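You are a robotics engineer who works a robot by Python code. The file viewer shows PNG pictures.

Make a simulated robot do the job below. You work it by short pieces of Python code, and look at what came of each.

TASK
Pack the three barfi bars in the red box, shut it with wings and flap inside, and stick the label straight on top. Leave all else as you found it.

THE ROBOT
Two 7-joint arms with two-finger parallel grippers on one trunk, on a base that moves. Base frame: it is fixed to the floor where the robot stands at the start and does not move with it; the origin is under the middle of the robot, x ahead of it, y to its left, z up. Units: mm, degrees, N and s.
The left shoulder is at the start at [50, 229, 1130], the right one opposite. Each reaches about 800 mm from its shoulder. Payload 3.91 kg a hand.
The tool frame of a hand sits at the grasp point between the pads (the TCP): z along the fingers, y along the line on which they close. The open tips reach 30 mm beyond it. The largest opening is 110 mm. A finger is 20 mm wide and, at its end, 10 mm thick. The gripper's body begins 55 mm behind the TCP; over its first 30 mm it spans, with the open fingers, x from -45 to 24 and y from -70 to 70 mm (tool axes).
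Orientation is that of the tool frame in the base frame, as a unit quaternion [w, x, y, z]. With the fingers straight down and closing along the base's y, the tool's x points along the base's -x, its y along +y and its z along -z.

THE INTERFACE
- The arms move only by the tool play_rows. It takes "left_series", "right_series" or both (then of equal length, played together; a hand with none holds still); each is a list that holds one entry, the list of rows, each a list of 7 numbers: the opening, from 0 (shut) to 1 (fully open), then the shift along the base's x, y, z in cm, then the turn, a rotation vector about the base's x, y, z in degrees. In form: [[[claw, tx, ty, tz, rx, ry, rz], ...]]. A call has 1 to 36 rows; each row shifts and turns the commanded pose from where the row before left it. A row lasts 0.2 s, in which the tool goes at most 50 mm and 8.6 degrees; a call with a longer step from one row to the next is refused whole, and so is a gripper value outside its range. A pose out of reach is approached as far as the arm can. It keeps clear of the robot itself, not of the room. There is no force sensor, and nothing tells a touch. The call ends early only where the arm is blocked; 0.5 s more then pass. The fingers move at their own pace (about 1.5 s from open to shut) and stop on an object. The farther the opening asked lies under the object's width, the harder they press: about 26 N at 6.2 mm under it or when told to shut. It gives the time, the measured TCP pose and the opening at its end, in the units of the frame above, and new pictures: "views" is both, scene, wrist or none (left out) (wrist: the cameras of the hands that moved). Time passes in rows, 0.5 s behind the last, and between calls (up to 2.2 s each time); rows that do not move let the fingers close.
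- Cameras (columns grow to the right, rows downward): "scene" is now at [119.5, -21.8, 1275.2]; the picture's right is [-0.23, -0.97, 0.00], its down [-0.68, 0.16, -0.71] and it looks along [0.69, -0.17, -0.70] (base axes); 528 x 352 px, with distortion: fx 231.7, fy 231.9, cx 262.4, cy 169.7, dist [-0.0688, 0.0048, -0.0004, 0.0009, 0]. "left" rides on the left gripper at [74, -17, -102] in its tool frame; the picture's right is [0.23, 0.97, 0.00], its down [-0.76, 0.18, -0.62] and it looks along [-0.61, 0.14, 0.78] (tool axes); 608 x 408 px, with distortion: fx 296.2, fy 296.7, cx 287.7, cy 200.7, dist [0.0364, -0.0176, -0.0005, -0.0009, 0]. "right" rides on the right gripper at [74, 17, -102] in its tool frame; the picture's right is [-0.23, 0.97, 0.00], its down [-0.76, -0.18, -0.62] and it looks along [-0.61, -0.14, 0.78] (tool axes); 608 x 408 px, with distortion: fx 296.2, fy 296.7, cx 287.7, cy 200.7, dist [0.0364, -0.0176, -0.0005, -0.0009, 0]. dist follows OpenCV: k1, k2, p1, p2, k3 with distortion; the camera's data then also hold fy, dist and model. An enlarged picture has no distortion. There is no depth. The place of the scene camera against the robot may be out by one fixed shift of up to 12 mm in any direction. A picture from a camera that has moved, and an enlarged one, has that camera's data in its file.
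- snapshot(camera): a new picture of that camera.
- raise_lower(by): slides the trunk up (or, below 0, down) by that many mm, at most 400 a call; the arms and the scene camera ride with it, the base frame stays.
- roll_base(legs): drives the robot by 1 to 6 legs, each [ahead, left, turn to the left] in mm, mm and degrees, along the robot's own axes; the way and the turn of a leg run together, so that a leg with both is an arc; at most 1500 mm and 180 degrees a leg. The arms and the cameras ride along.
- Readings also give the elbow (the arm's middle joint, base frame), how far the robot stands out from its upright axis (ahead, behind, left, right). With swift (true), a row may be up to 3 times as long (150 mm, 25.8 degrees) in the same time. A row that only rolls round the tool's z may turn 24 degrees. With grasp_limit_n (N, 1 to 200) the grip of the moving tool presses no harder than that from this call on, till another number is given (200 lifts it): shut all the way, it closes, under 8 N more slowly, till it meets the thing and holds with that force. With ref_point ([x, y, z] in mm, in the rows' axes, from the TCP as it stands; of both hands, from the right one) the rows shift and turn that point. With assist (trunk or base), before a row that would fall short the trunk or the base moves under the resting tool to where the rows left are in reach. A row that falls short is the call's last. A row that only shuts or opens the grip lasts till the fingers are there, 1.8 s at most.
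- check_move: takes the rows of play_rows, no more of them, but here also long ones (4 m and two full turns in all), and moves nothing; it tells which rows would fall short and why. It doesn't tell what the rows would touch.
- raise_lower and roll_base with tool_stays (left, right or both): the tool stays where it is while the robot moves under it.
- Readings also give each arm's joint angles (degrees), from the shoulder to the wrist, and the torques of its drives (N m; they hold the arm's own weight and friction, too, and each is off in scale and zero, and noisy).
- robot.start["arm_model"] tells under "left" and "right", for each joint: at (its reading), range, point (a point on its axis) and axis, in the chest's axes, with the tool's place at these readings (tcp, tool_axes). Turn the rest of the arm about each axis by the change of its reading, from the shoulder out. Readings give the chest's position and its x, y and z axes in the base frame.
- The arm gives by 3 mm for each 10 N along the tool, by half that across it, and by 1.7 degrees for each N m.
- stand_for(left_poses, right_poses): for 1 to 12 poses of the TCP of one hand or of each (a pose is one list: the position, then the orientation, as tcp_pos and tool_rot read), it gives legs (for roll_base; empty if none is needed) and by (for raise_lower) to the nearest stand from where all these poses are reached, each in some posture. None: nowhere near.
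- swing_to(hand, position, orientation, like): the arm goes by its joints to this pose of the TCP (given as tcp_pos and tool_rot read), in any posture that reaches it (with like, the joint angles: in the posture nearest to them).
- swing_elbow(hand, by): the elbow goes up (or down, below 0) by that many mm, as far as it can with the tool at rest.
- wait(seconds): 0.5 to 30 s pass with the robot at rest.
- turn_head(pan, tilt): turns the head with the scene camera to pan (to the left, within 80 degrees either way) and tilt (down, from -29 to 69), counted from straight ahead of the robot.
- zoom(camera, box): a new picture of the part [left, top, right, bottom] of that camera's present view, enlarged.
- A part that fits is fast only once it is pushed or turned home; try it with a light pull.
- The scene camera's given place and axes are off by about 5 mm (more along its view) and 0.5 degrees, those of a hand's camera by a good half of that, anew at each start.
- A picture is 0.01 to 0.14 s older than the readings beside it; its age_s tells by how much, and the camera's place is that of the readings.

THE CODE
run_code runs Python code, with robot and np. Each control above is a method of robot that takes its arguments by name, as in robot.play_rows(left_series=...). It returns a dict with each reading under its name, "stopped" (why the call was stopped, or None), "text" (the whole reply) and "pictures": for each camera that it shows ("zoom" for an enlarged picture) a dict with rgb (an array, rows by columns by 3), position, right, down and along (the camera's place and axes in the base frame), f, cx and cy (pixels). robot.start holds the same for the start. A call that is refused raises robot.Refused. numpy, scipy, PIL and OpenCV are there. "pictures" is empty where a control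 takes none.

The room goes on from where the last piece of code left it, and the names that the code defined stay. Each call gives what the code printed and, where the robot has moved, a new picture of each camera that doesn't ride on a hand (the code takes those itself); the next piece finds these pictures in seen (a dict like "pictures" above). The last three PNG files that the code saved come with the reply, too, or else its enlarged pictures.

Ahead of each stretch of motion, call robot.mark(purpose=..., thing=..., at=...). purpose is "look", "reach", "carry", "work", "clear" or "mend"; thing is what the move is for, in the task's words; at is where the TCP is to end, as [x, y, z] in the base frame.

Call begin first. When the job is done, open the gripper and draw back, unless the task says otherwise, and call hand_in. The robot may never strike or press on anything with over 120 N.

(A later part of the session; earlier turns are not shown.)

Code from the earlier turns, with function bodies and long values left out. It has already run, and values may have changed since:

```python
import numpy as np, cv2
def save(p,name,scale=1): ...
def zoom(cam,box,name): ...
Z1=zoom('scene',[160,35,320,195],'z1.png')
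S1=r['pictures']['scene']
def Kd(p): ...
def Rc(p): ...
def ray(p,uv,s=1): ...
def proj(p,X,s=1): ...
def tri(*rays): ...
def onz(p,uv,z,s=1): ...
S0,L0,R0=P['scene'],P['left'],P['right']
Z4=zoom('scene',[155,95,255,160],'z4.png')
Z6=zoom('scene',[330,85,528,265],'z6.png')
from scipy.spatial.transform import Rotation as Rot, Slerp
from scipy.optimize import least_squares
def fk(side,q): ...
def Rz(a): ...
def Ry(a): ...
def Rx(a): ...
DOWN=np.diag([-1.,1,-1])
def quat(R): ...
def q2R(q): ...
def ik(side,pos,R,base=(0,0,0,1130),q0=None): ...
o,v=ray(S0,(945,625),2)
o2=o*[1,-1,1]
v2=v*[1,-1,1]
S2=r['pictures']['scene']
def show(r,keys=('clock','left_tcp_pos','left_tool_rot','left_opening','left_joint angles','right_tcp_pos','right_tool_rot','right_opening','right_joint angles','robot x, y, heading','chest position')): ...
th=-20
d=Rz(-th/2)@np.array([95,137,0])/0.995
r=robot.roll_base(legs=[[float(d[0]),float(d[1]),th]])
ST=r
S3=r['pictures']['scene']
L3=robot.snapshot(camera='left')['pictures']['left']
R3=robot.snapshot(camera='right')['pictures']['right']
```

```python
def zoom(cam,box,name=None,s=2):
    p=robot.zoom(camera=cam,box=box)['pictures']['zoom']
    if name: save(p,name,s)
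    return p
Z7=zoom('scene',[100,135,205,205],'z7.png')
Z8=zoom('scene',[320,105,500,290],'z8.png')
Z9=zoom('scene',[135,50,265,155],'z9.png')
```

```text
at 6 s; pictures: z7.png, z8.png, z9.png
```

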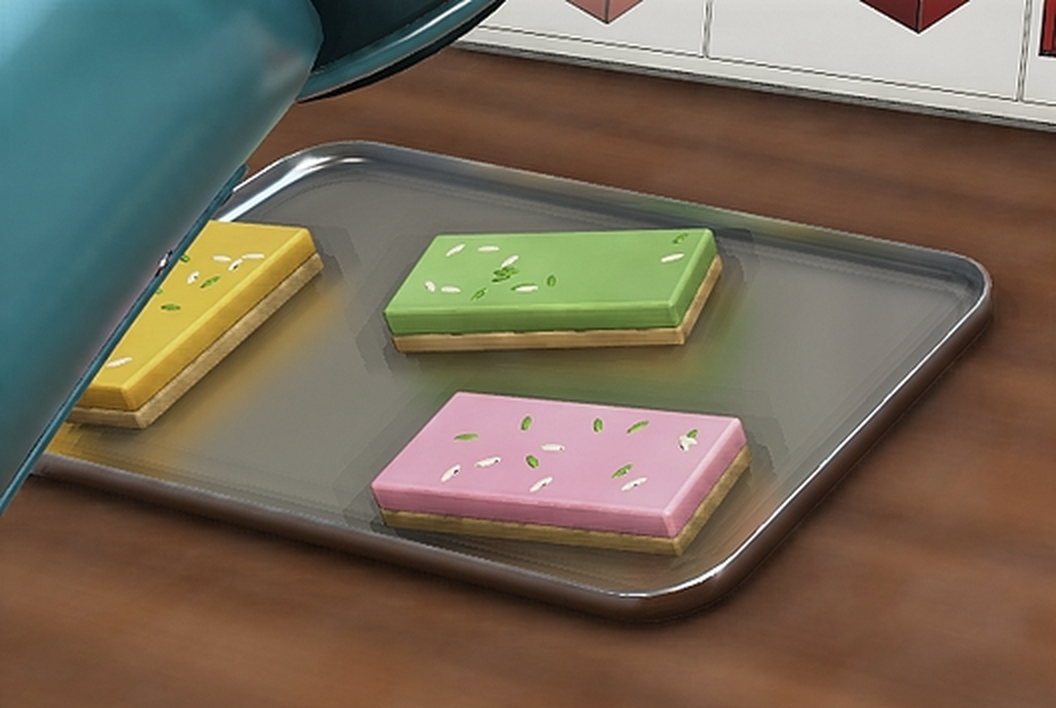

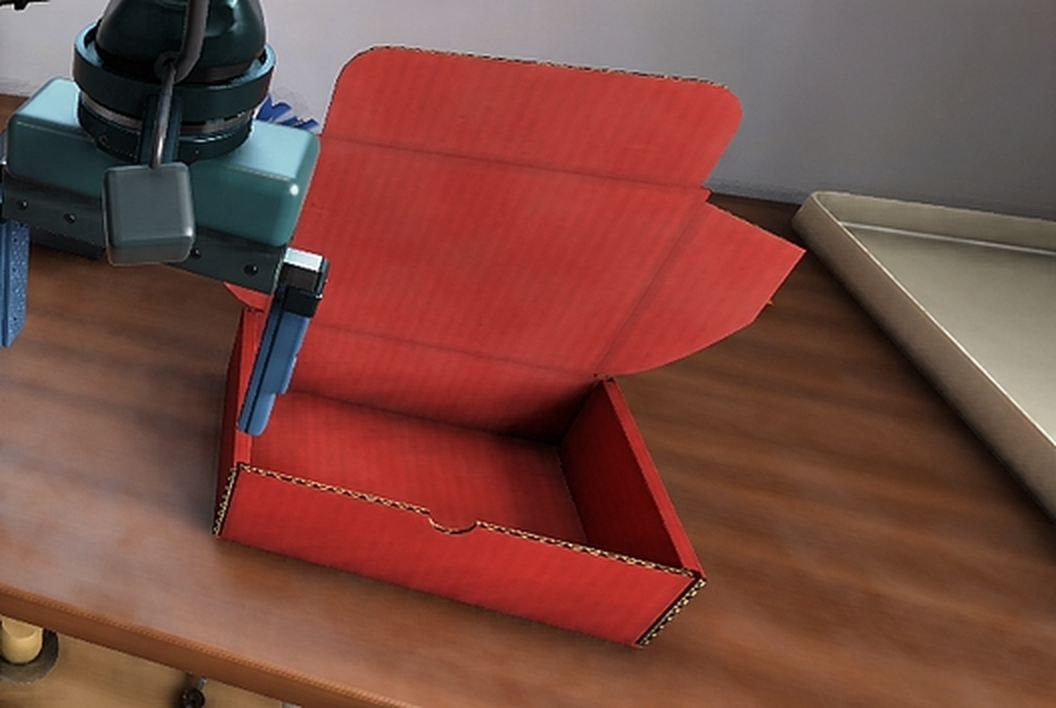

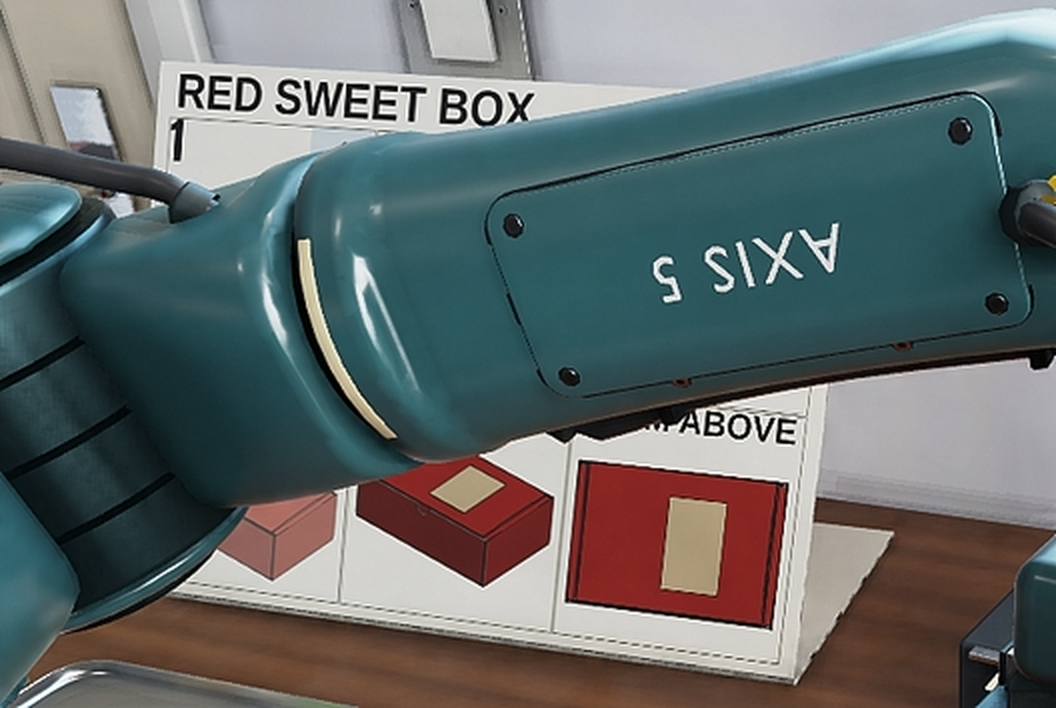

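```python
OBS=[]  # (pic, camname, scale, name, uv)
def add(p,cam,s,**k):
    for n,u in k.items(): OBS.append((p,cam,s,n,u))
add(Z1,'scene',1,FTR=(371,267),FBR=(365,311),FTL=(162,277),FBL=(173,320),BTR=(354,197),lidTR=(350,88),wingR=(397,108),wingL=(120,117))
add(Z6,'scene',1,FTR=(314,297),FBR=(284,330),FTL=(103,209),FBL=(92,244),wingR=(420,153),lidTR=(369,118),wingL=(123,81),BTR=(315,214))
add(Z8,'scene',2,FTR=(706,580),FBR=(640,648),FTL=(236,463),FBL=(212,533),BTR=(613,379),lidTR=(710,190),wingR=(805,251))
add(R0,'right',2,FTR=(729,385),FBR=(709,325),FTL=(1127,362),FBL=(1057,306))
add(R3,'right',2,FTR=(757,360),FBR=(735,305),FBL=(1131,161))
add(L3,'left',2,FTL=(405,273),FBL=(439,208))
add(L0,'left',2,FTL=(360,427),FBL=(394,350))
add(Z7,'scene',2,p0=(372,484),p1=(455,392),p2=(739,418),p3=(670,510),g0=(384,309),g1=(435,234),g2=(710,229),g3=(670,303),y2=(308,228),y3=(125,388),p3b=(680,556),g3b=(683,345))
add(Z4,'scene',1,p0=(202,225),p1=(243,196),p2=(354,224),p3=(315,255),g0=(221,161),g1=(248,136),g2=(359,149),g3=(337,177),y2=(200,128),y3=(120,177),p3b=(317,275),g3b=(338,195))
CAL={c:np.zeros(6) for c in ('scene','left','right')}
def corr(p,c6):
    q=dict(p); R=Rc(p)
    q['position']=np.array(p['position'])+R.T@c6[:3]
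    R2=Rot.from_rotvec(np.radians(c6[3:6])).as_matrix()@R
    q['right'],q['down'],q['along']=R2
    return q
def bundle(OBS):
    names=sorted({o[3] for o in OBS})
    X0=np.array([tri(*[ray(o[0],o[4],o[2]) for o in OBS if o[3]==n])[0] for n in names])
    cams=['scene','left','right']
    def f(x):
        C={c:x[6*i:6*i+6] for i,c in enumerate(cams)}; X=x[18:].reshape(-1,3); res=[]
        for p,c,s,n,u in OBS:
            res+=list((proj(corr(p,C[c]),X[names.index(n)],s)[0]-u)/s/p['f']*300/0.7)
        res+=list(C['scene']/[7,7,8,.5,.5,.5])+list(C['left']/[2,2,2,.25,.25,.25])+list(C['right']/[2,2,2,.25,.25,.25])
        return np.array(res)
    s=least_squares(f,np.r_[np.zeros(18),X0.ravel()])
    print('rms',np.sqrt((s.fun**2).mean()))
    return {c:s.x[6*i:6*i+6] for i,c in enumerate(cams)},dict(zip(names,s.x[18:].reshape(-1,3)))
C,X=bundle(OBS)
np.set_printoptions(suppress=True,precision=2,linewidth=150)
print(C)
for n in X: print(n,X[n].round(1))
```

```text
rms 0.5262732055520972
{'scene': array([ 0.1 ,  2.15, 10.47, -0.3 ,  0.01,  0.22]), 'left': array([-0.28,  2.06,  0.4 ,  0.3 , -0.08,  0.22]), 'right': array([-0.05,  1.51,  1.65,  0.08,  0.16, -0.23])}
BTR [ 636.5 -197.6  925.5]
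FBL [534.8  41.7 861.2]
FBR [ 497.2 -173.8  862.8]
FTL [535.5  40.4 925.5]
FTR [ 496.8 -174.1  926.5]
g0 [742.7 611.8 881.2]
g1 [791.  625.  877.8]
g2 [802.6 531.2 881.4]
g3 [771.6 531.7 872.3]
g3b [754.5 519.5 868.6]
lidTR [ 635.1 -184.3 1061.2]
p0 [661.3 563.8 880.8]
p1 [706.5 565.3 880.3]
p2 [711.5 477.2 876.7]
p3 [667.9 477.7 876.1]
p3b [660.5 473.1 865.9]
wingL [ 686.3   60.9 1030.6]
wingR [ 623.4 -234.4 1038.2]
y2 [798.6 679.3 870.3]
y3 [702.5 675.2 872.6]
at 6 s; pictures: none, as the robot has not moved
```

```python
CAL=C
def cp(p,cam): return corr(p,CAL[cam])
Z7c=cp(Z7,'scene'); Z4c=cp(Z4,'scene')
for n,pts in dict(pink=[(372,484),(455,392),(739,418),(670,510)],green=[(384,309),(435,234),(710,229),(670,303)],yellow=[(308,228),(125,388)]).items():
    Xb=np.array([onz(Z7c,u,881,2) for u in pts]);print(n,Xb.tolist(),Xb.mean(0),np.linalg.norm(Xb-np.roll(Xb,1,0),axis=1).round(1))
print('yellow',[onz(Z4c,u,881).tolist() for u in [(71,163),(153,116),(200,128),(120,177)]])
print('card',[onz(cp(Z9,'scene'),u,862,2).tolist() for u in [(795,683),(175,595)]])
from scipy.interpolate import PchipInterpolator
def pose(side): return np.array(ST[side+'_tcp_pos'],float), q2R(ST[side+'_tool_rot'])
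GRIP={'left':1.0,'right':1.0}
CMD={s:pose(s) for s in ('left','right')}
def plan(start,wps,vmax=42,wmax=7.5,n=None,ease=True):
    """wps: list of (pos,R,opening 0..1); returns sampled poses (excl. start)"""
    Ps=np.array([start[0]]+[np.array(w[0],float) for w in wps]); Rs=Rot.from_matrix(np.array([start[1]]+[w[1] for w in wps])); G=np.array([start[2]]+[w[2] for w in wps],float)
    dl=np.linalg.norm(np.diff(Ps,axis=0),axis=1); da=np.degrees((Rs[1:]*Rs[:-1].inv()).magnitude())
    wt=np.array([w[3] if len(w)>3 else 1 for w in wps])
    T=np.r_[0,np.cumsum(np.maximum(np.maximum(dl/vmax,da/wmax)*wt,0.3))]
    fp=PchipInterpolator(T,Ps); fr=Slerp(T,Rs)
    N=n or int(np.ceil(T[-1]))+1
    while True:
        s=np.arange(0,N+1)/N
        if ease:
            a=min(0.3,2.0/N); vv=np.minimum(1,np.minimum((s[:-1]+.5/N)/a,(1-s[:-1]-.5/N)/a)); s=np.r_[0,np.cumsum(vv)]/vv.sum()
        t=np.clip(s*T[-1],0,T[-1]); p=fp(t); r=fr(t); g=np.interp(t,T,G)
        if n or (np.linalg.norm(np.diff(p,axis=0),axis=1).max()<49 and np.degrees((r[1:]*r[:-1].inv()).magnitude()).max()<8.5): break
        N+=1
    return [(p[i],r[i].as_matrix(),g[i]) for i in range(1,N+1)]
def torows(start,seq):
    rows=[];p0,R0_=start[0],start[1]
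    for p,R,g in seq:
        rows.append([float(np.clip(g,0,1))]+[float(x) for x in (np.array(p)-p0)/10]+[float(x) for x in np.degrees(Rot.from_matrix(R@R0_.T).as_rotvec())]);p0,R0_=np.array(p),R
    return rows
def cur(side): return (CMD[side][0],CMD[side][1],GRIP[side])
def play(left=None,right=None,check=False,views=None,**kw):
    global ST
    seqs={s:list(q) for s,q in (('left',left),('right',right)) if q is not None}
    N=max(len(q) for q in seqs.values())
    for s in seqs: seqs[s]+= [seqs[s][-1]]*(N-len(seqs[s]))
    if check:
        r=robot.check_move(**{s+'_series':[torows(cur(s),q[:36])] for s,q in seqs.items()}); print(N,'rows;',r['text']); return r
    for i in range(0,N,36):
        a={s+'_series':[torows(cur(s),q[i:i+36])] for s,q in seqs.items()}
        if views and i+36>=N: a['views']=views
        r=robot.play_rows(**a,**kw); ST=r
        for s,q in seqs.items():
            e=q[i:i+36][-1]; CMD[s]=(np.array(e[0],float),e[1]); GRIP[s]=e[2]
        if r['stopped']:
            print('STOPPED',r['stopped'])
            for s in seqs: CMD[s]=pose(s)
            break
    for s in seqs:
        p,R=pose(s)
        print(s,'pos',p,'err',(p-CMD[s][0]).round(1),'roterr',np.degrees(Rot.from_matrix(R@CMD[s][1].T).as_rotvec()).round(1),'open',r[s+'_opening'],'q',r[s+'_joint angles'])
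    print('clock',r['clock'],'chest',r['chest position'])
    return r
def snap(cam,name=None,s=2):
    p=robot.snapshot(camera=cam)['pictures'][cam]
    if name: save(p,name,s)
    return p
seq=plan(cur('left'),[([650,480,1010],Rz(70)@DOWN,0.7),([684,520,965],Rz(90)@DOWN,0.6)])
play(left=seq,check=True)
```

```text
pink [[661.3, 563.3, 881.0], [705.7, 564.6, 881.0], [706.3, 473.7, 881.0], [663.2, 473.3, 881.0]] [684.12 518.73 881.  ] [90.  44.4 90.9 43.1]
green [[743.2, 611.9, 881.0], [786.6, 621.1, 881.0], [803.3, 531.5, 881.0], [760.0, 523.4, 881.0]] [773.28 571.98 881.  ] [90.1 44.4 91.1 44.1]
yellow [[783.7, 665.4, 881.0], [692.6, 664.5, 881.0]] [738.15 664.95 881.  ] [91.1 91.1]
yellow [[692.9, 709.4, 881.0], [782.8, 709.9, 881.0], [781.1, 662.5, 881.0], [691.0, 661.7, 881.0]]
card [[902.3, 325.3, 862.0], [945.5, 712.9, 862.0]]
16 rows; every row is in reach
at 6 s; pictures: scene
```

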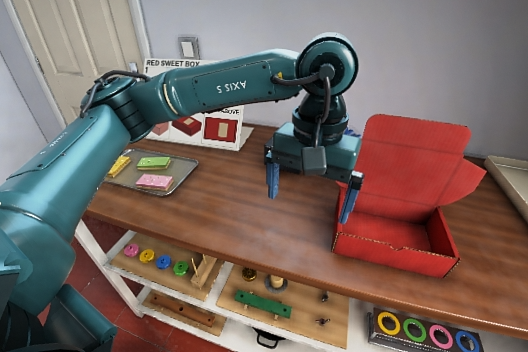

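```python
robot.mark(purpose="reach", thing="pink barfi bar", at=[684,519,897])
seq=plan(cur('left'),[([660,490,1000],Rz(78)@DOWN,0.65),([684,519,950],Rz(90)@DOWN,0.6)])
r=play(left=seq)
L4=snap('left','l4.png')
S4=snap('scene')
Z10=zoom('scene',[135,50,265,155],'z10.png')
Z11=zoom('scene',[260,95,400,190],'z11.png')
```

```text
left pos [683.4 517.8 947.7] err [-0.6 -1.2 -2.3] roterr [-0.2  0.2  0.2] open 66.2 q [81.3, 79.2, -78.4, 77.7, -92.0, 92.7, -71.8]
clock 10.4 chest [95.9, 137.8, 1132.8]
at 10 s; pictures: scene, l4.png, z10.png, z11.png
```

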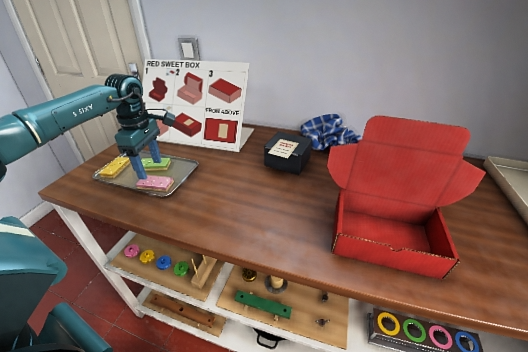

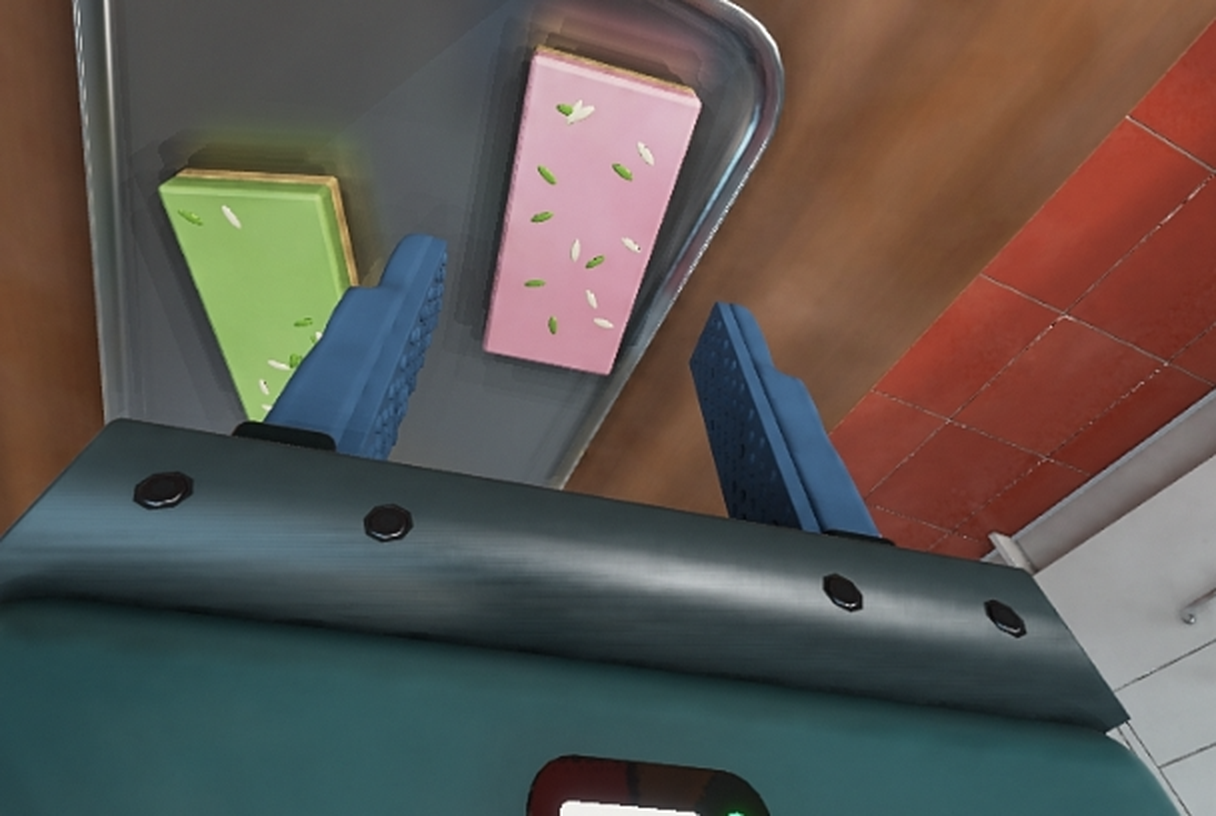

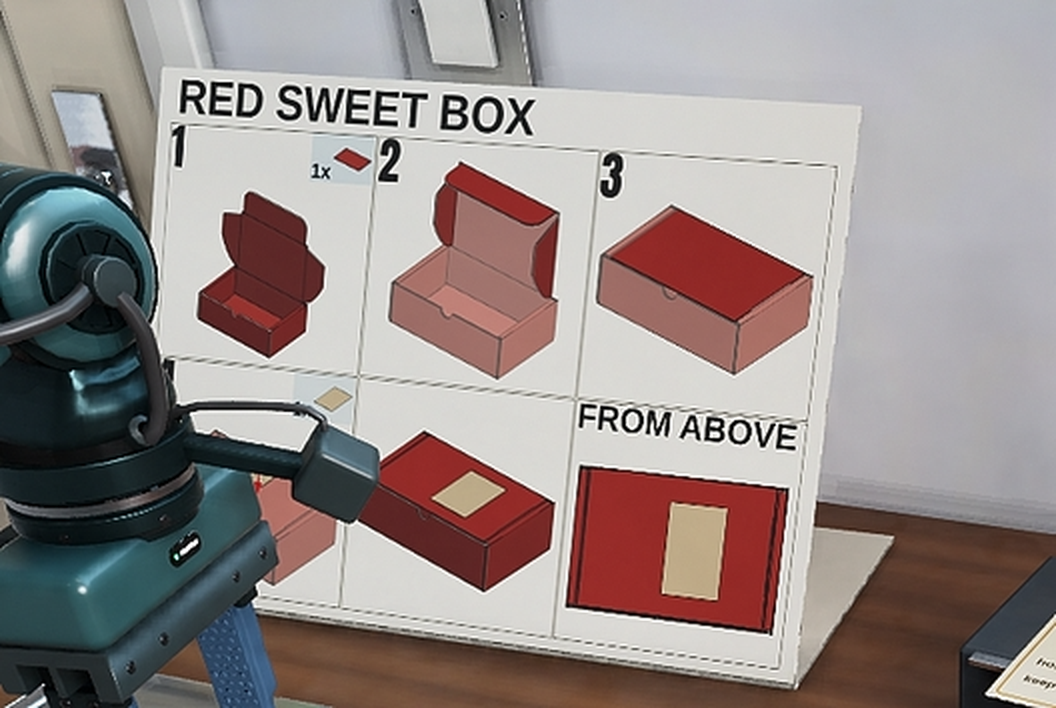

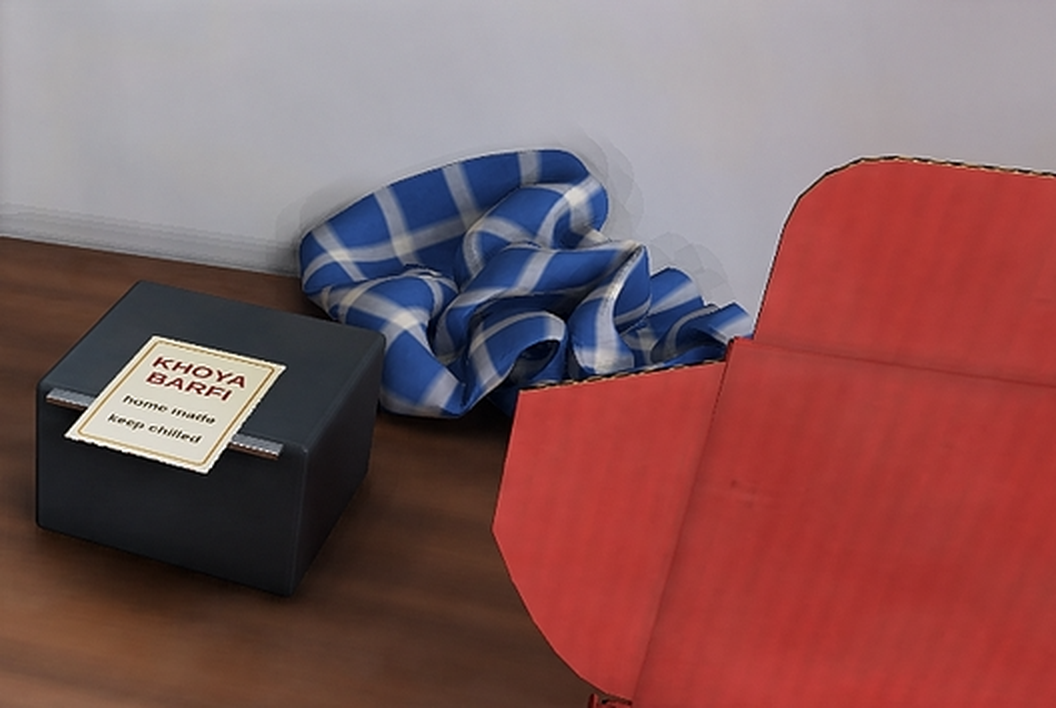

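```python
add(L4,'left',2,p2=(533,55),p3=(701,101),p0=(610,375),p1=(484,350),g2=(160,187),g3=(324,192))
Z12=zoom('scene',[320,105,500,290],'z12.png')
C,X=bundle(OBS); CAL=C
print(C)
for n in X: print(n,X[n].round(1))
pc=np.mean([X['p%d'%i] for i in range(4)],0); d=X['p0']+X['p1']-X['p2']-X['p3']; print(pc,np.degrees(np.arctan2(d[1],d[0])))
L4c=cp(L4,'left')
print('rim',[onz(L4c,u,872,2).tolist() for u in [(740,190),(680,290),(620,385)]])
print('rim in',[onz(L4c,u,864,2).tolist() for u in [(715,150),(660,260)]])
```

```text
rms 0.5335213498224349
{'scene': array([ 1.32,  3.16,  9.49, -0.37,  0.22,  0.28]), 'left': array([-0.21,  1.14, -0.28,  0.32, -0.16,  0.37]), 'right': array([ 0.09,  1.37,  1.24,  0.08,  0.1 , -0.15])}
BTR [ 636.2 -196.4  925.8]
FBL [533.8  42.3 861.8]
FBR [ 497.  -173.1  862.9]
FTL [534.4  40.9 926. ]
FTR [ 496.5 -173.4  926.6]
g0 [738.4 611.2 883.6]
g1 [786.5 624.6 880.3]
g2 [799.9 532.  882.8]
g3 [755.5 522.2 883. ]
g3b [750.8 519.5 870.8]
lidTR [ 634.6 -183.3 1061.4]
p0 [659.  565.1 882. ]
p1 [704.  565.9 881.3]
p2 [704.4 475.  881.3]
p3 [659.8 474.7 881.9]
p3b [657.2 473.  867.9]
wingL [ 678.7   61.4 1034. ]
wingR [ 623.3 -233.5 1038.3]
y2 [793.8 678.6 873. ]
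y3 [698.  674.2 875.2]
[681.82 520.2  881.65] 90.39621100651442
rim [[637.0, 496.5, 872.0], [643.1, 532.4, 872.0], [651.5, 575.9, 872.0]]
rim in [[646.5, 489.3, 864.0], [651.1, 527.0, 864.0]]
at 10 s; pictures: z12.png
```

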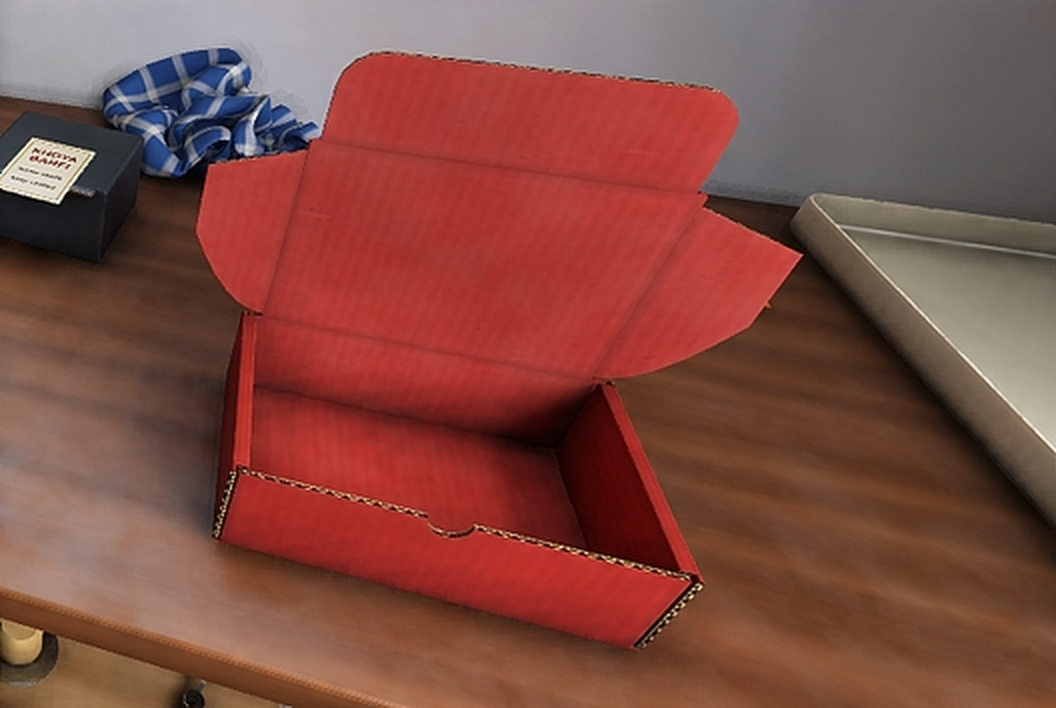

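```python
robot.mark(purpose="reach", thing="pink barfi bar", at=[682,520,899])
Rg=Rz(90.4)@DOWN
seq=plan(cur('left'),[([682.8,520.5,925],Rg,54/110),([682.8,520.5,900],Rg,54/110)],vmax=14)
r=play(left=seq)
L5=snap('left','l5.png')
```

```text
left pos [682.4 520.6 900.5] err [-0.4  0.1  0.5] roterr [0.2 0.3 0.1] open 53.5 q [75.8, 78.9, -80.3, 77.0, -91.6, 85.6, -71.9]
clock 12.0 chest [95.6, 137.8, 1132.9]
at 12 s; pictures: scene, l5.png
```

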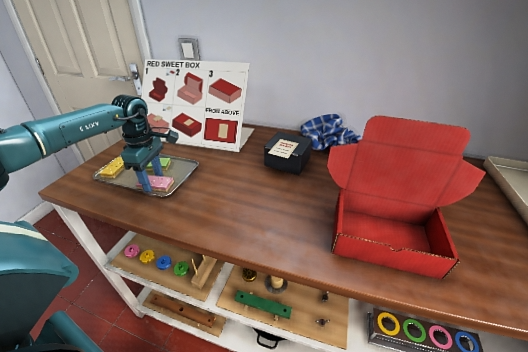

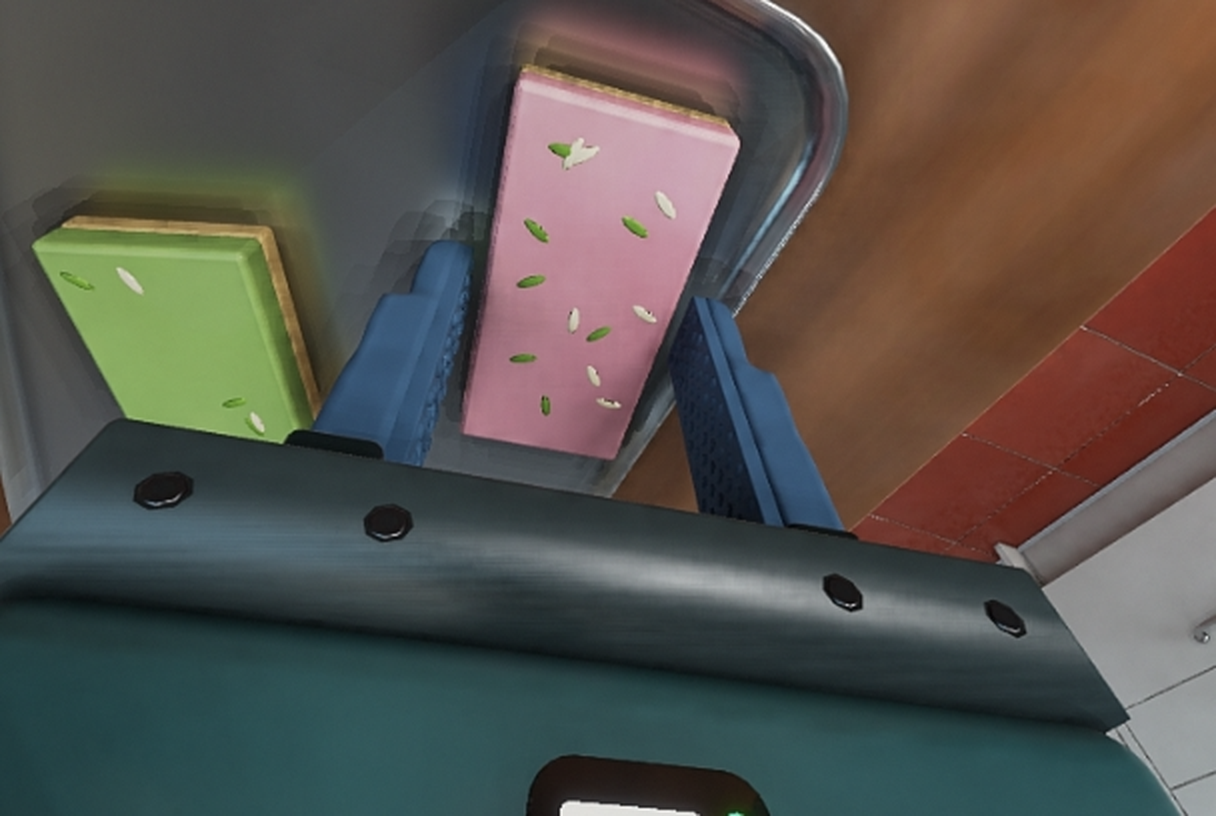

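```python
add(L5,'left',2,p2=(516,80),p3=(741,141),p0=(615,460),p1=(463,434),g2=(33,244),g3=(245,254))
add(Z12,'scene',2,FTR=(704,584),FBR=(638,650),FTL=(235,467),FBL=(212,536),BTR=(611,383),lidTR=(708,194),wingR=(803,256),wingL=(209,165),lidTL=(314,138),BTL=(242,312),wR2=(754,324),wL2=(196,232),wR0=(703,207),wL0=(309,149))
add(Z1,'scene',1,lidTL=(163,92),BTL=(177,201),wR2=(389,152),wL2=(133,162),wR0=(349,94),wL0=(165,100))
add(Z6,'scene',1,lidTL=(170,73),BTL=(133,157),wR2=(393,188),wL2=(115,117))
C,X=bundle(OBS); CAL=C
print(C)
yaw=np.degrees(np.arctan2(*(X['FTL']+X['FBL']-X['FTR']-X['FBR'])[[1,0]]))-90
O=(X['FTL']+X['FBL']+X['FTR']+X['FBR'])/4; O[2]=862.3
print('yaw',yaw,'O',O)
for n in X: print(n,X[n].round(1),(Rz(-yaw)@(X[n]-O)).round(1))
p,R=pose('left')
print(proj(cp(L5,'left'),[p+R@np.array(t) for t in [(10,-26.75,30),(10,26.75,30),(-10,26.75,30)]],2))
# flap top edge: planes from two views
def plane(pic,a,b,s):
    o,v1=ray(pic,a,s);_,v2=ray(pic,b,s);n=np.cross(v1,v2);return o,n/np.linalg.norm(n)
for pic,a,b,s in [(Z1,(182,31),(330,30),1),(Z12,(380,52),(710,88),2),(Z6,(207,31),(375,63),1)]:
    o,n=plane(cp(pic,'scene'),a,b,s); o=Rz(-yaw)@(o-O); n=Rz(-yaw)@n
    print([ (u, round(float(o[2]-(n[0]*(u-o[0])+n[1]*(0-o[1]))/n[2]),1)) for u in (100,120,140,160)])
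```

```text
rms 0.6699678422470954
{'scene': array([ 2.62,  4.71,  9.78, -0.5 ,  0.28,  0.28]), 'left': array([-0.29,  1.34, -1.08,  0.25, -0.09,  0.47]), 'right': array([-0.19,  1.29,  1.35,  0.08,  0.1 , -0.17])}
yaw -9.754092559327475 O [515.33 -66.35 862.3 ]
BTL [669.3  20.4 926.4] [137.1 111.6  64.1]
BTR [ 636.7 -197.   925. ] [ 141.7 -108.2   62.7]
FBL [533.4  41.6 862.3] [ -0.5 109.5   0. ]
FBR [ 497.3 -173.5  862.6] [   0.4 -108.6    0.3]
FTL [534.1  40.2 926.2] [  0.5 108.2  63.9]
FTR [ 496.5 -173.8  926.4] [  -0.4 -109.1   64.1]
g0 [734.1 606.7 887. ] [101.6 700.4  24.7]
g1 [781.8 619.9 883.8] [146.3 721.5  21.5]
g2 [802.4 533.2 880. ] [181.3 639.6  17.7]
g3 [756.3 522.1 883.4] [137.8 620.8  21.1]
g3b [747.3 516.3 873.6] [129.9 613.6  11.3]
lidTL [ 658.7    9.  1064.4] [128.6  98.5 202.1]
lidTR [ 634.7 -184.  1061. ] [137.5 -95.7 198.7]
p0 [659.5 565.3 881.4] [ 35.1 646.9  19.1]
p1 [704.3 565.8 881.2] [ 79.1 655.   18.9]
p2 [705.3 474.8 881. ] [ 95.5 565.5  18.7]
p3 [660.3 474.5 881.5] [ 51.2 557.6  19.2]
p3b [654.6 470.2 870.3] [ 46.4 552.4   8. ]
wL0 [ 663.     8.7 1055.7] [132.8  98.9 193.4]
wL2 [679.3  59.5 979.9] [140.3 151.8 117.6]
wR0 [ 630.1 -181.7 1056.4] [132.6 -94.2 194.1]
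wR2 [ 619.2 -232.4  992.9] [ 130.5 -146.1  130.6]
wingL [ 674.4   60.4 1035.4] [135.3 151.8 173.1]
wingR [ 622.6 -233.8 1037.6] [ 134.  -146.8  175.3]
y2 [788.6 673.2 876.9] [144.  775.2  14.6]
y3 [693.8 668.8 878.9] [ 51.3 754.8  16.6]
[[477.14 232.76]
 [689.86 280.92]
 [663.93 346.12]]
[(100, 266.3), (120, 260.7), (140, 255.2), (160, 249.7)]
[(100, 268.4), (120, 261.1), (140, 253.9), (160, 246.6)]
[(100, 264.6), (120, 258.7), (140, 252.8), (160, 246.8)]
at 12 s; pictures: none, as the robot has not moved
```

```python
BY=-9.75; BO=np.array([515.3,-66.4,862.3])
def B(u,w,z): return BO+Rz(BY)@np.array([u,w,z],float)
def toB(p): return (Rz(-BY)@(np.array(p)-BO)).round(1)
RB=Rz(BY)@DOWN
p,R=pose('left'); pic=cp(L5,'left')
for u in [(472,250),(425,250),(412,293),(384,296),(350,355),(315,430),(693,297),(730,308),(752,370),(778,376),(835,522)]:
    o,v=ray(pic,u,2); o=R.T@(o-p); v=R.T@v; print(u,(o+v*(9-o[0])/v[0]).round(1))
def grip(side,g,n=1,**kw):
    return play(**{side:[(CMD[side][0],CMD[side][1],g)]*n},**kw)
robot.mark(purpose="reach", thing="pink barfi bar", at=[682,520,900])
r=grip('left',0,grasp_limit_n=8)
seq=plan(cur('left'),[([680,517,935],Rg,0,2),([660,440,990],Rz(72)@DOWN,0),(B(60,200,135),Rz(-5)@DOWN,0),(B(62,40,130),RB,0),(B(64,-58,112),RB,0,1.3)])
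play(left=seq,check=True)
```

```text
(472, 250) [  9.  -26.8  22.6]
(425, 250) [  9.  -36.5  17.5]
(412, 293) [  9.  -35.3  -1.4]
(384, 296) [  9.  -39.8  -4.6]
(350, 355) [  9.  -40.3 -24.5]
(315, 430) [  9.  -39.7 -42.8]
(693, 297) [ 9.  26.9 23.6]
(730, 308) [ 9.  36.2 22.1]
(752, 370) [ 9.  35.6 -3.9]
(778, 376) [ 9.  41.4 -4.2]
(835, 522) [  9.   39.8 -43.6]
left pos [682.4 521.4 902. ] err [-0.4  0.9  2. ] roterr [-0.   0.3 -0.1] open 45.5 q [75.7, 79.1, -80.3, 77.2, -91.5, 85.6, -71.8]
clock 13.1 chest [93.2, 139.2, 1132.2]
23 rows; every row is in reach
at 13 s; pictures: scene
```

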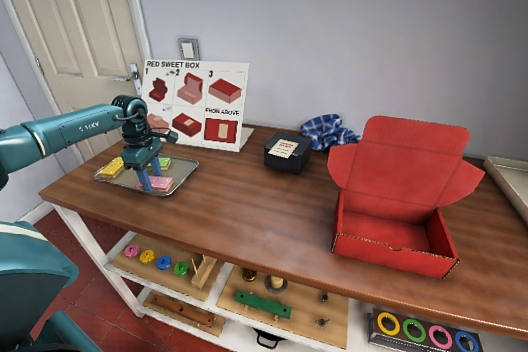

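```python
robot.mark(purpose="carry", thing="pink barfi bar", at=B(64,-58,40).round().tolist())
r=play(left=seq)
L6=snap('left','l6.png')
Z13=zoom('scene',[320,105,500,290],'z13.png')
R6=snap('right','r6.png')
```

```text
left pos [ 568.7 -133.8  973.4] err [ 0.1  0.6 -0.9] roterr [-0.1 -0.2  0.1] open 45.4 q [91.6, -14.3, -84.6, 39.6, -92.9, 94.1, -116.0]
clock 18.1 chest [94.2, 137.6, 1132.1]
at 18 s; pictures: scene, l6.png, z13.png, r6.png
```

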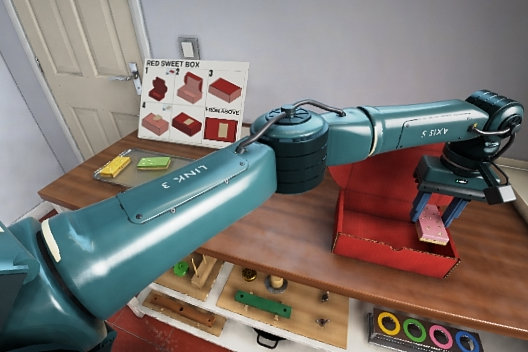

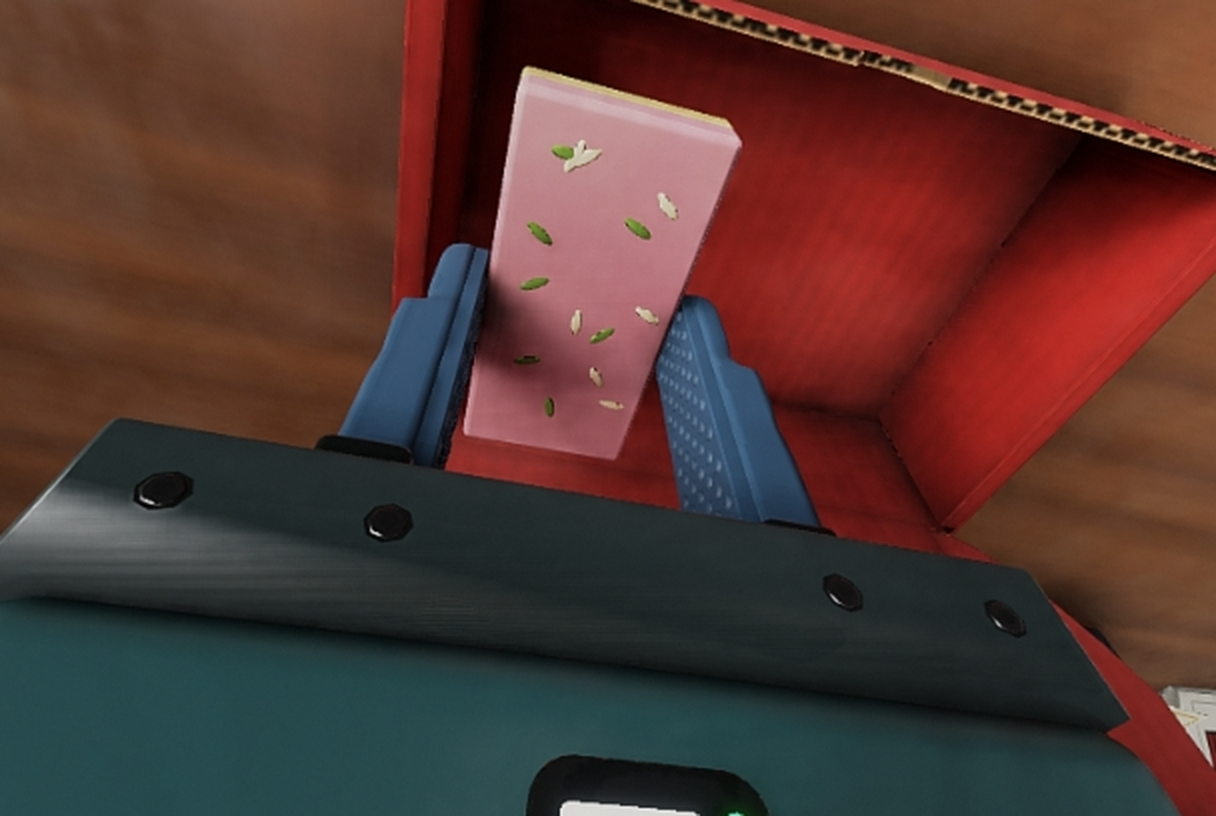

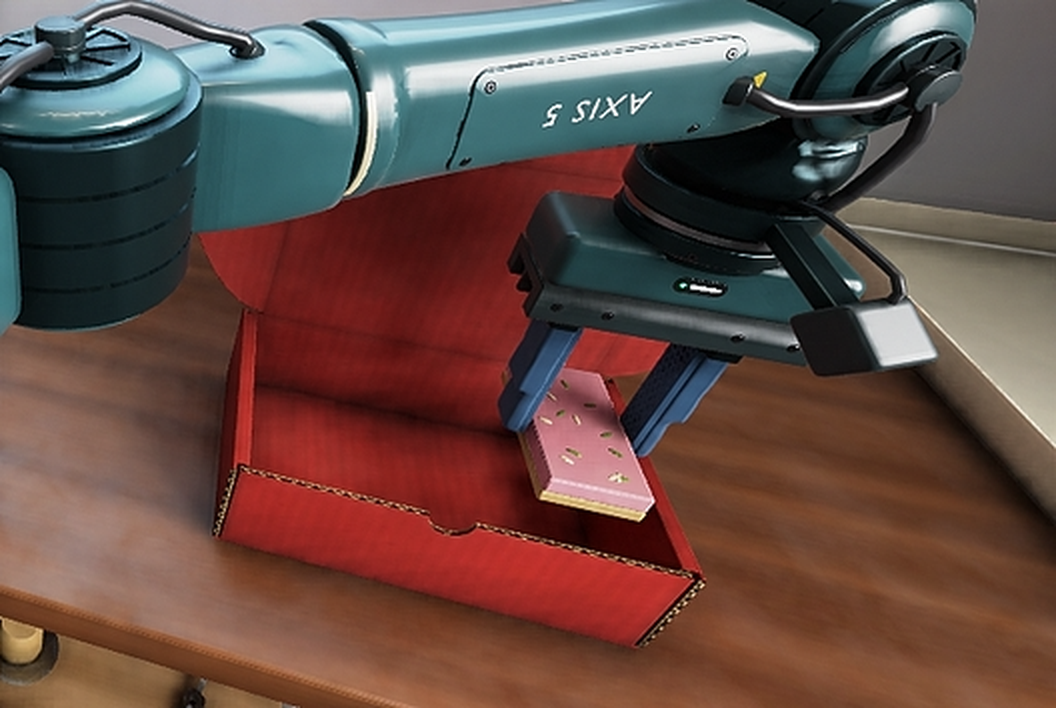

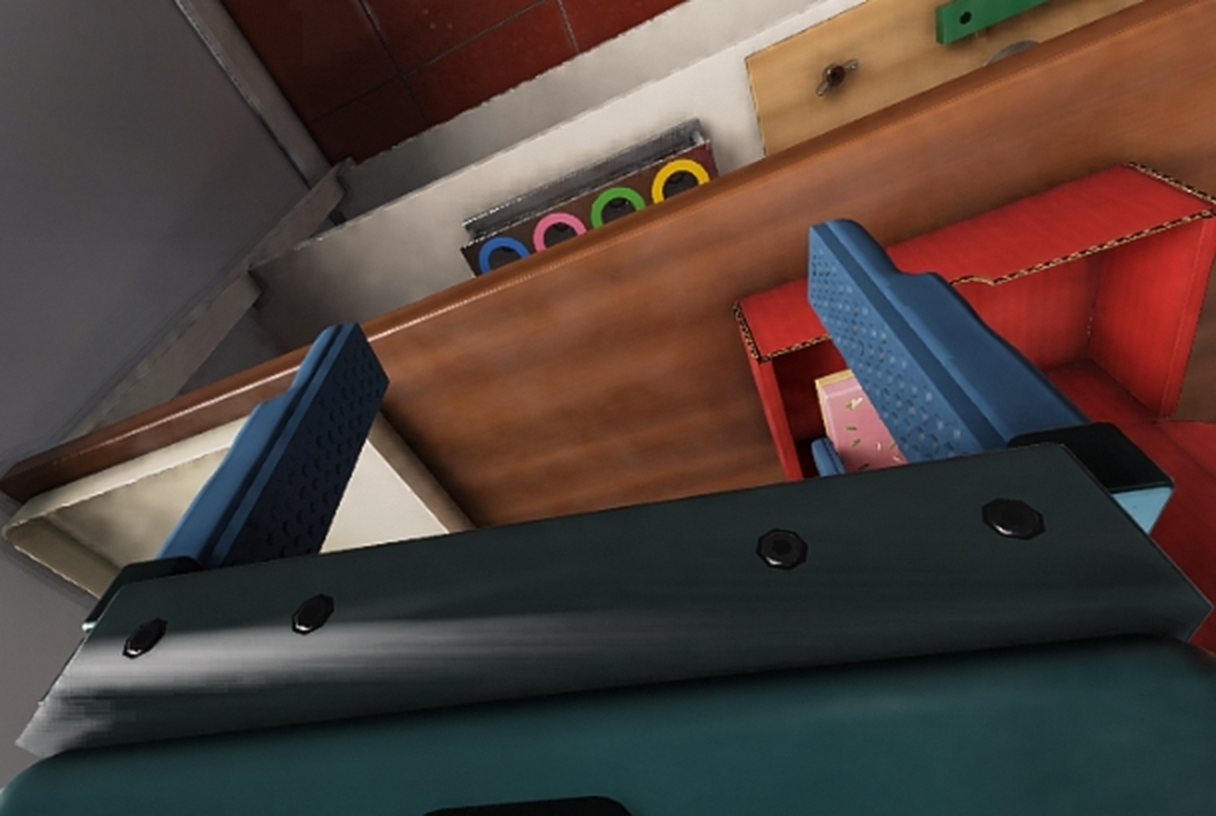

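```python
pic=cp(L6,'left')
for n,u,z in [('Rin',(446,10),926),('Rin',(425,260),926),('Rout',(407,10),926),('Rout',(394,290),926),('Fin',(660,10),926),('Fin',(1200,165),926),('Lback in',(941,529),926),('Lback out',(952,530),926),('floor BL',(880,418),865),('floor L',(1080,140),865),('floor R',(480,60),865)]:
    print(n,toB(onz(pic,u,z,2)))
```

```text
Rin [ 13.1 -99.3  63.7]
Rin [ 71.7 -99.3  63.7]
Rout [  15.1 -107.4   63.7]
Rout [  83.1 -107.1   63.7]
Fin [  2.2 -55.2  63.7]
Fin [ 1.2 82.7 63.7]
Lback in [137.1 106.   63.7]
Lback out [136.6 110.4  63.7]
floor BL [133.  103.7   2.7]
floor L [  8.3 100.6   2.7]
floor R [ 32.4 -97.5   2.7]
at 18 s; pictures: none, as the robot has not moved
```

```python
robot.mark(purpose="carry", thing="pink barfi bar", at=B(66,-56,40).round().tolist())
seq=plan(cur('left'),[(B(66,-56,80),RB,0),(B(66,-56,52),RB,0),(B(66,-56,40),RB,0,2)],vmax=18)
r=play(left=seq)
L7=snap('left')
robot.mark(purpose="clear", thing="pink barfi bar", at=B(66,-56,110).round().tolist())
r=grip('left',51/110)
L8=snap('left','l8.png')
Z14=zoom('scene',[320,105,500,290],'z14.png')
```

```text
left pos [ 569.5 -131.7  901.5] err [-1.4  1.1 -0.8] roterr [-0.1 -0.2  0.1] open 45.4 q [84.7, -13.3, -88.3, 40.5, -95.7, 87.7, -116.0]
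clock 19.7 chest [94.1, 137.6, 1132.1]
left pos [ 569.7 -131.8  901.4] err [-1.2  1.  -0.9] roterr [ 0.1 -0.1  0.1] open 50.6 q [84.8, -13.9, -88.4, 39.3, -95.6, 88.1, -116.5]
clock 20.3 chest [94.1, 137.6, 1132.1]
at 20 s; pictures: scene, l8.png, z14.png
```

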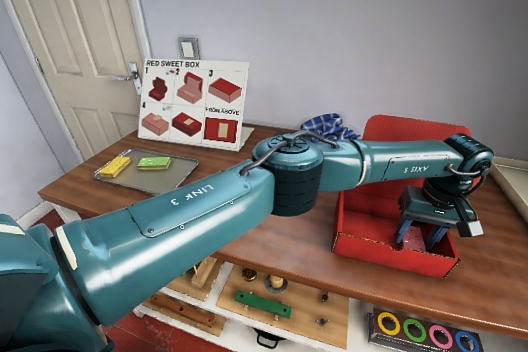

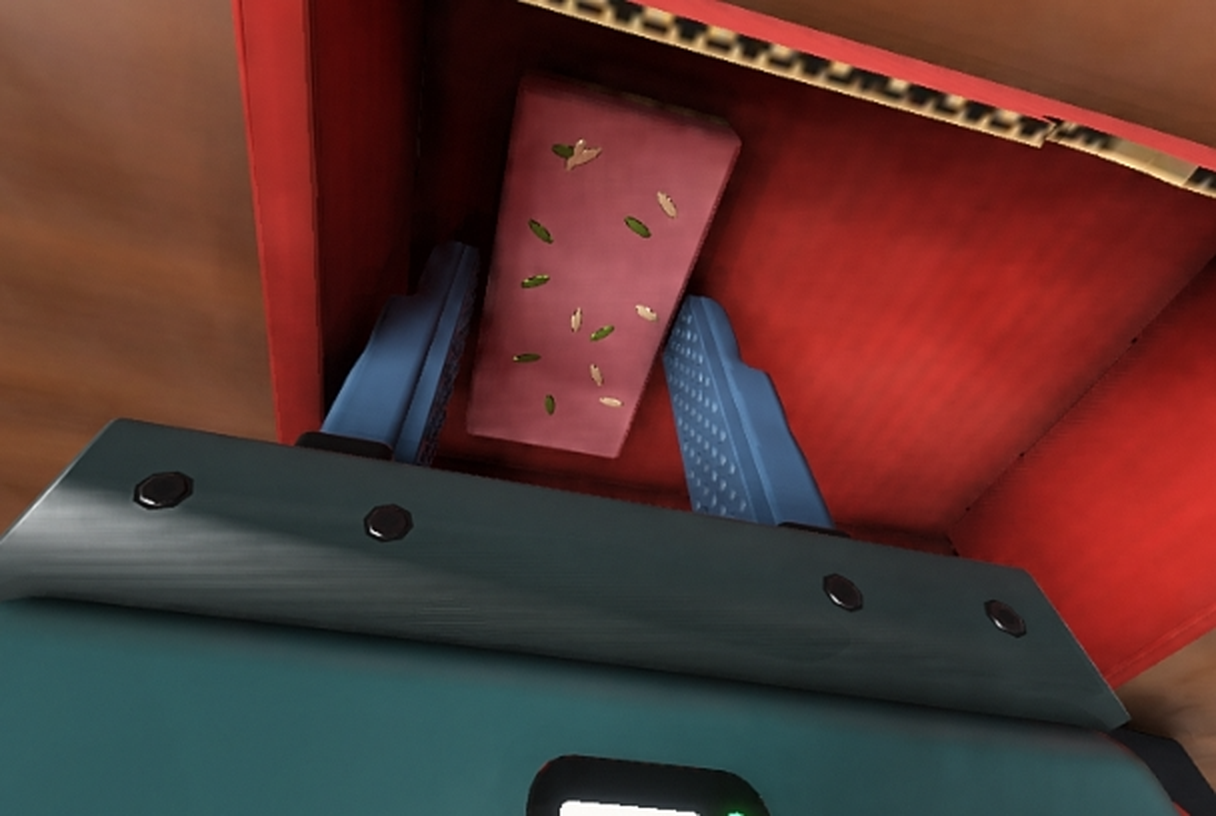

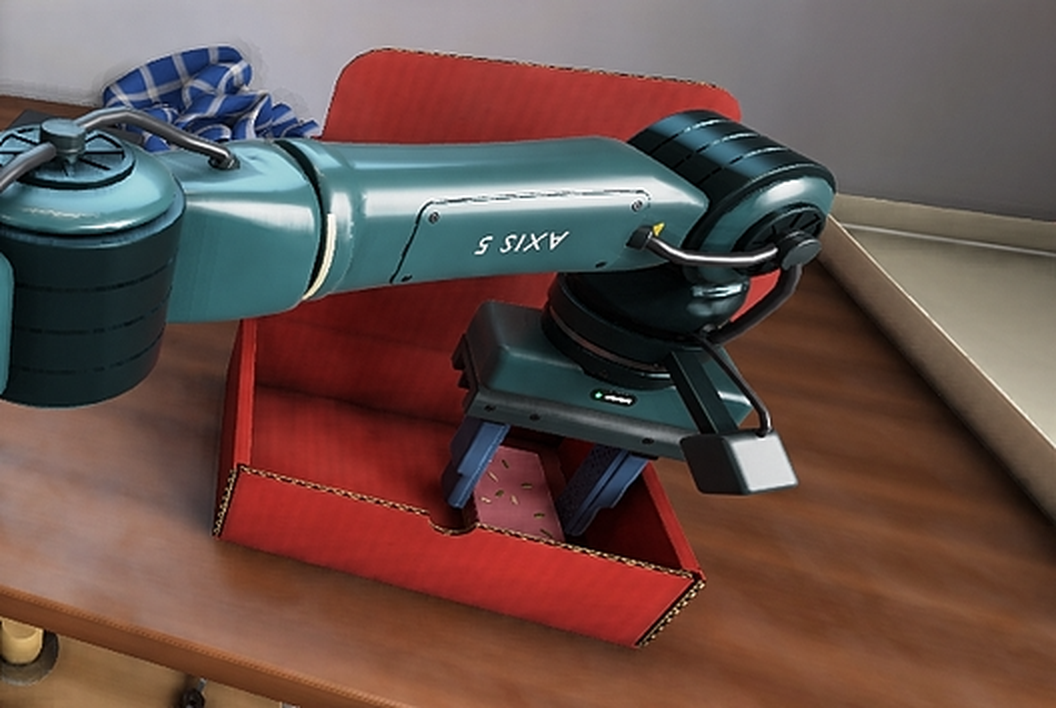

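```python
for pic,us in [(L4,[(160,187),(324,192),(248,418)]),(L5,[(33,244),(245,254),(124,415),(300,440)])]:
    print([onz(cp(pic,'left'),u,881.3,2).tolist() for u in us])
Zg=zoom('scene',[90,135,205,205],'zg.png')
Rg=Rz(101)@DOWN
seq=plan(cur('left'),[(B(65,-55,105),RB,51/110,2),(B(60,40,128),RB,0.5),(B(62,200,135),Rz(-5)@DOWN,0.5),([720,490,985],Rz(85)@DOWN,0.55),([769,571,935],Rg,0.55)])
play(left=seq+[(np.array([769,571,898.]),Rg,0.55)],check=True)
```

```text
[[801.8, 532.8, 881.3], [756.9, 522.9, 881.3], [786.3, 617.6, 881.3]]
[[801.2, 532.2, 881.3], [757.4, 523.4, 881.3], [793.0, 580.2, 881.3], [748.1, 578.7, 881.3]]
28 rows; every row is in reach
at 20 s; pictures: scene, zg.png
```

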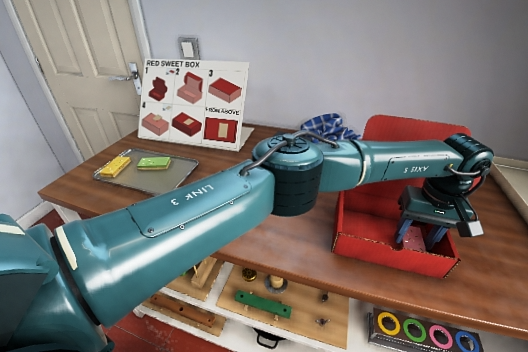

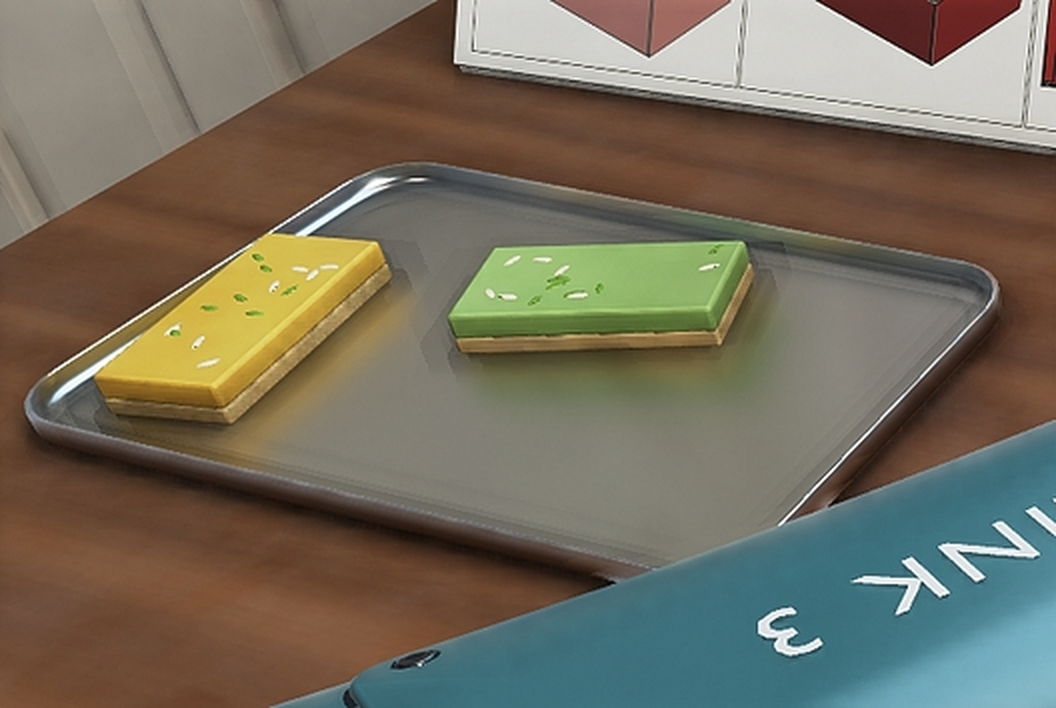

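```python
Rg=Rz(100.4)@DOWN
robot.mark(purpose="reach", thing="green barfi bar", at=[771,572,898])
seq=plan(cur('left'),[(B(65,-55,105),RB,51/110,2),(B(60,40,128),RB,0.5),(B(62,200,135),Rz(-5)@DOWN,0.5),([725,500,985],Rz(88)@DOWN,0.53),([771,572,930],Rg,0.53,1.3),([771,572,898],Rg,0.53,3)])
r=play(left=seq)
L9=snap('left','l9.png')
```

```text
left pos [770.4 572.7 895.7] err [-0.6  0.7 -2.3] roterr [-0.1 -0.1 -0.2] open 58.8 q [80.9, 56.4, -79.7, 28.1, -94.8, 86.7, -88.6]
clock 26.9 chest [94.1, 137.6, 1131.8]
at 27 s; pictures: scene, l9.png
```

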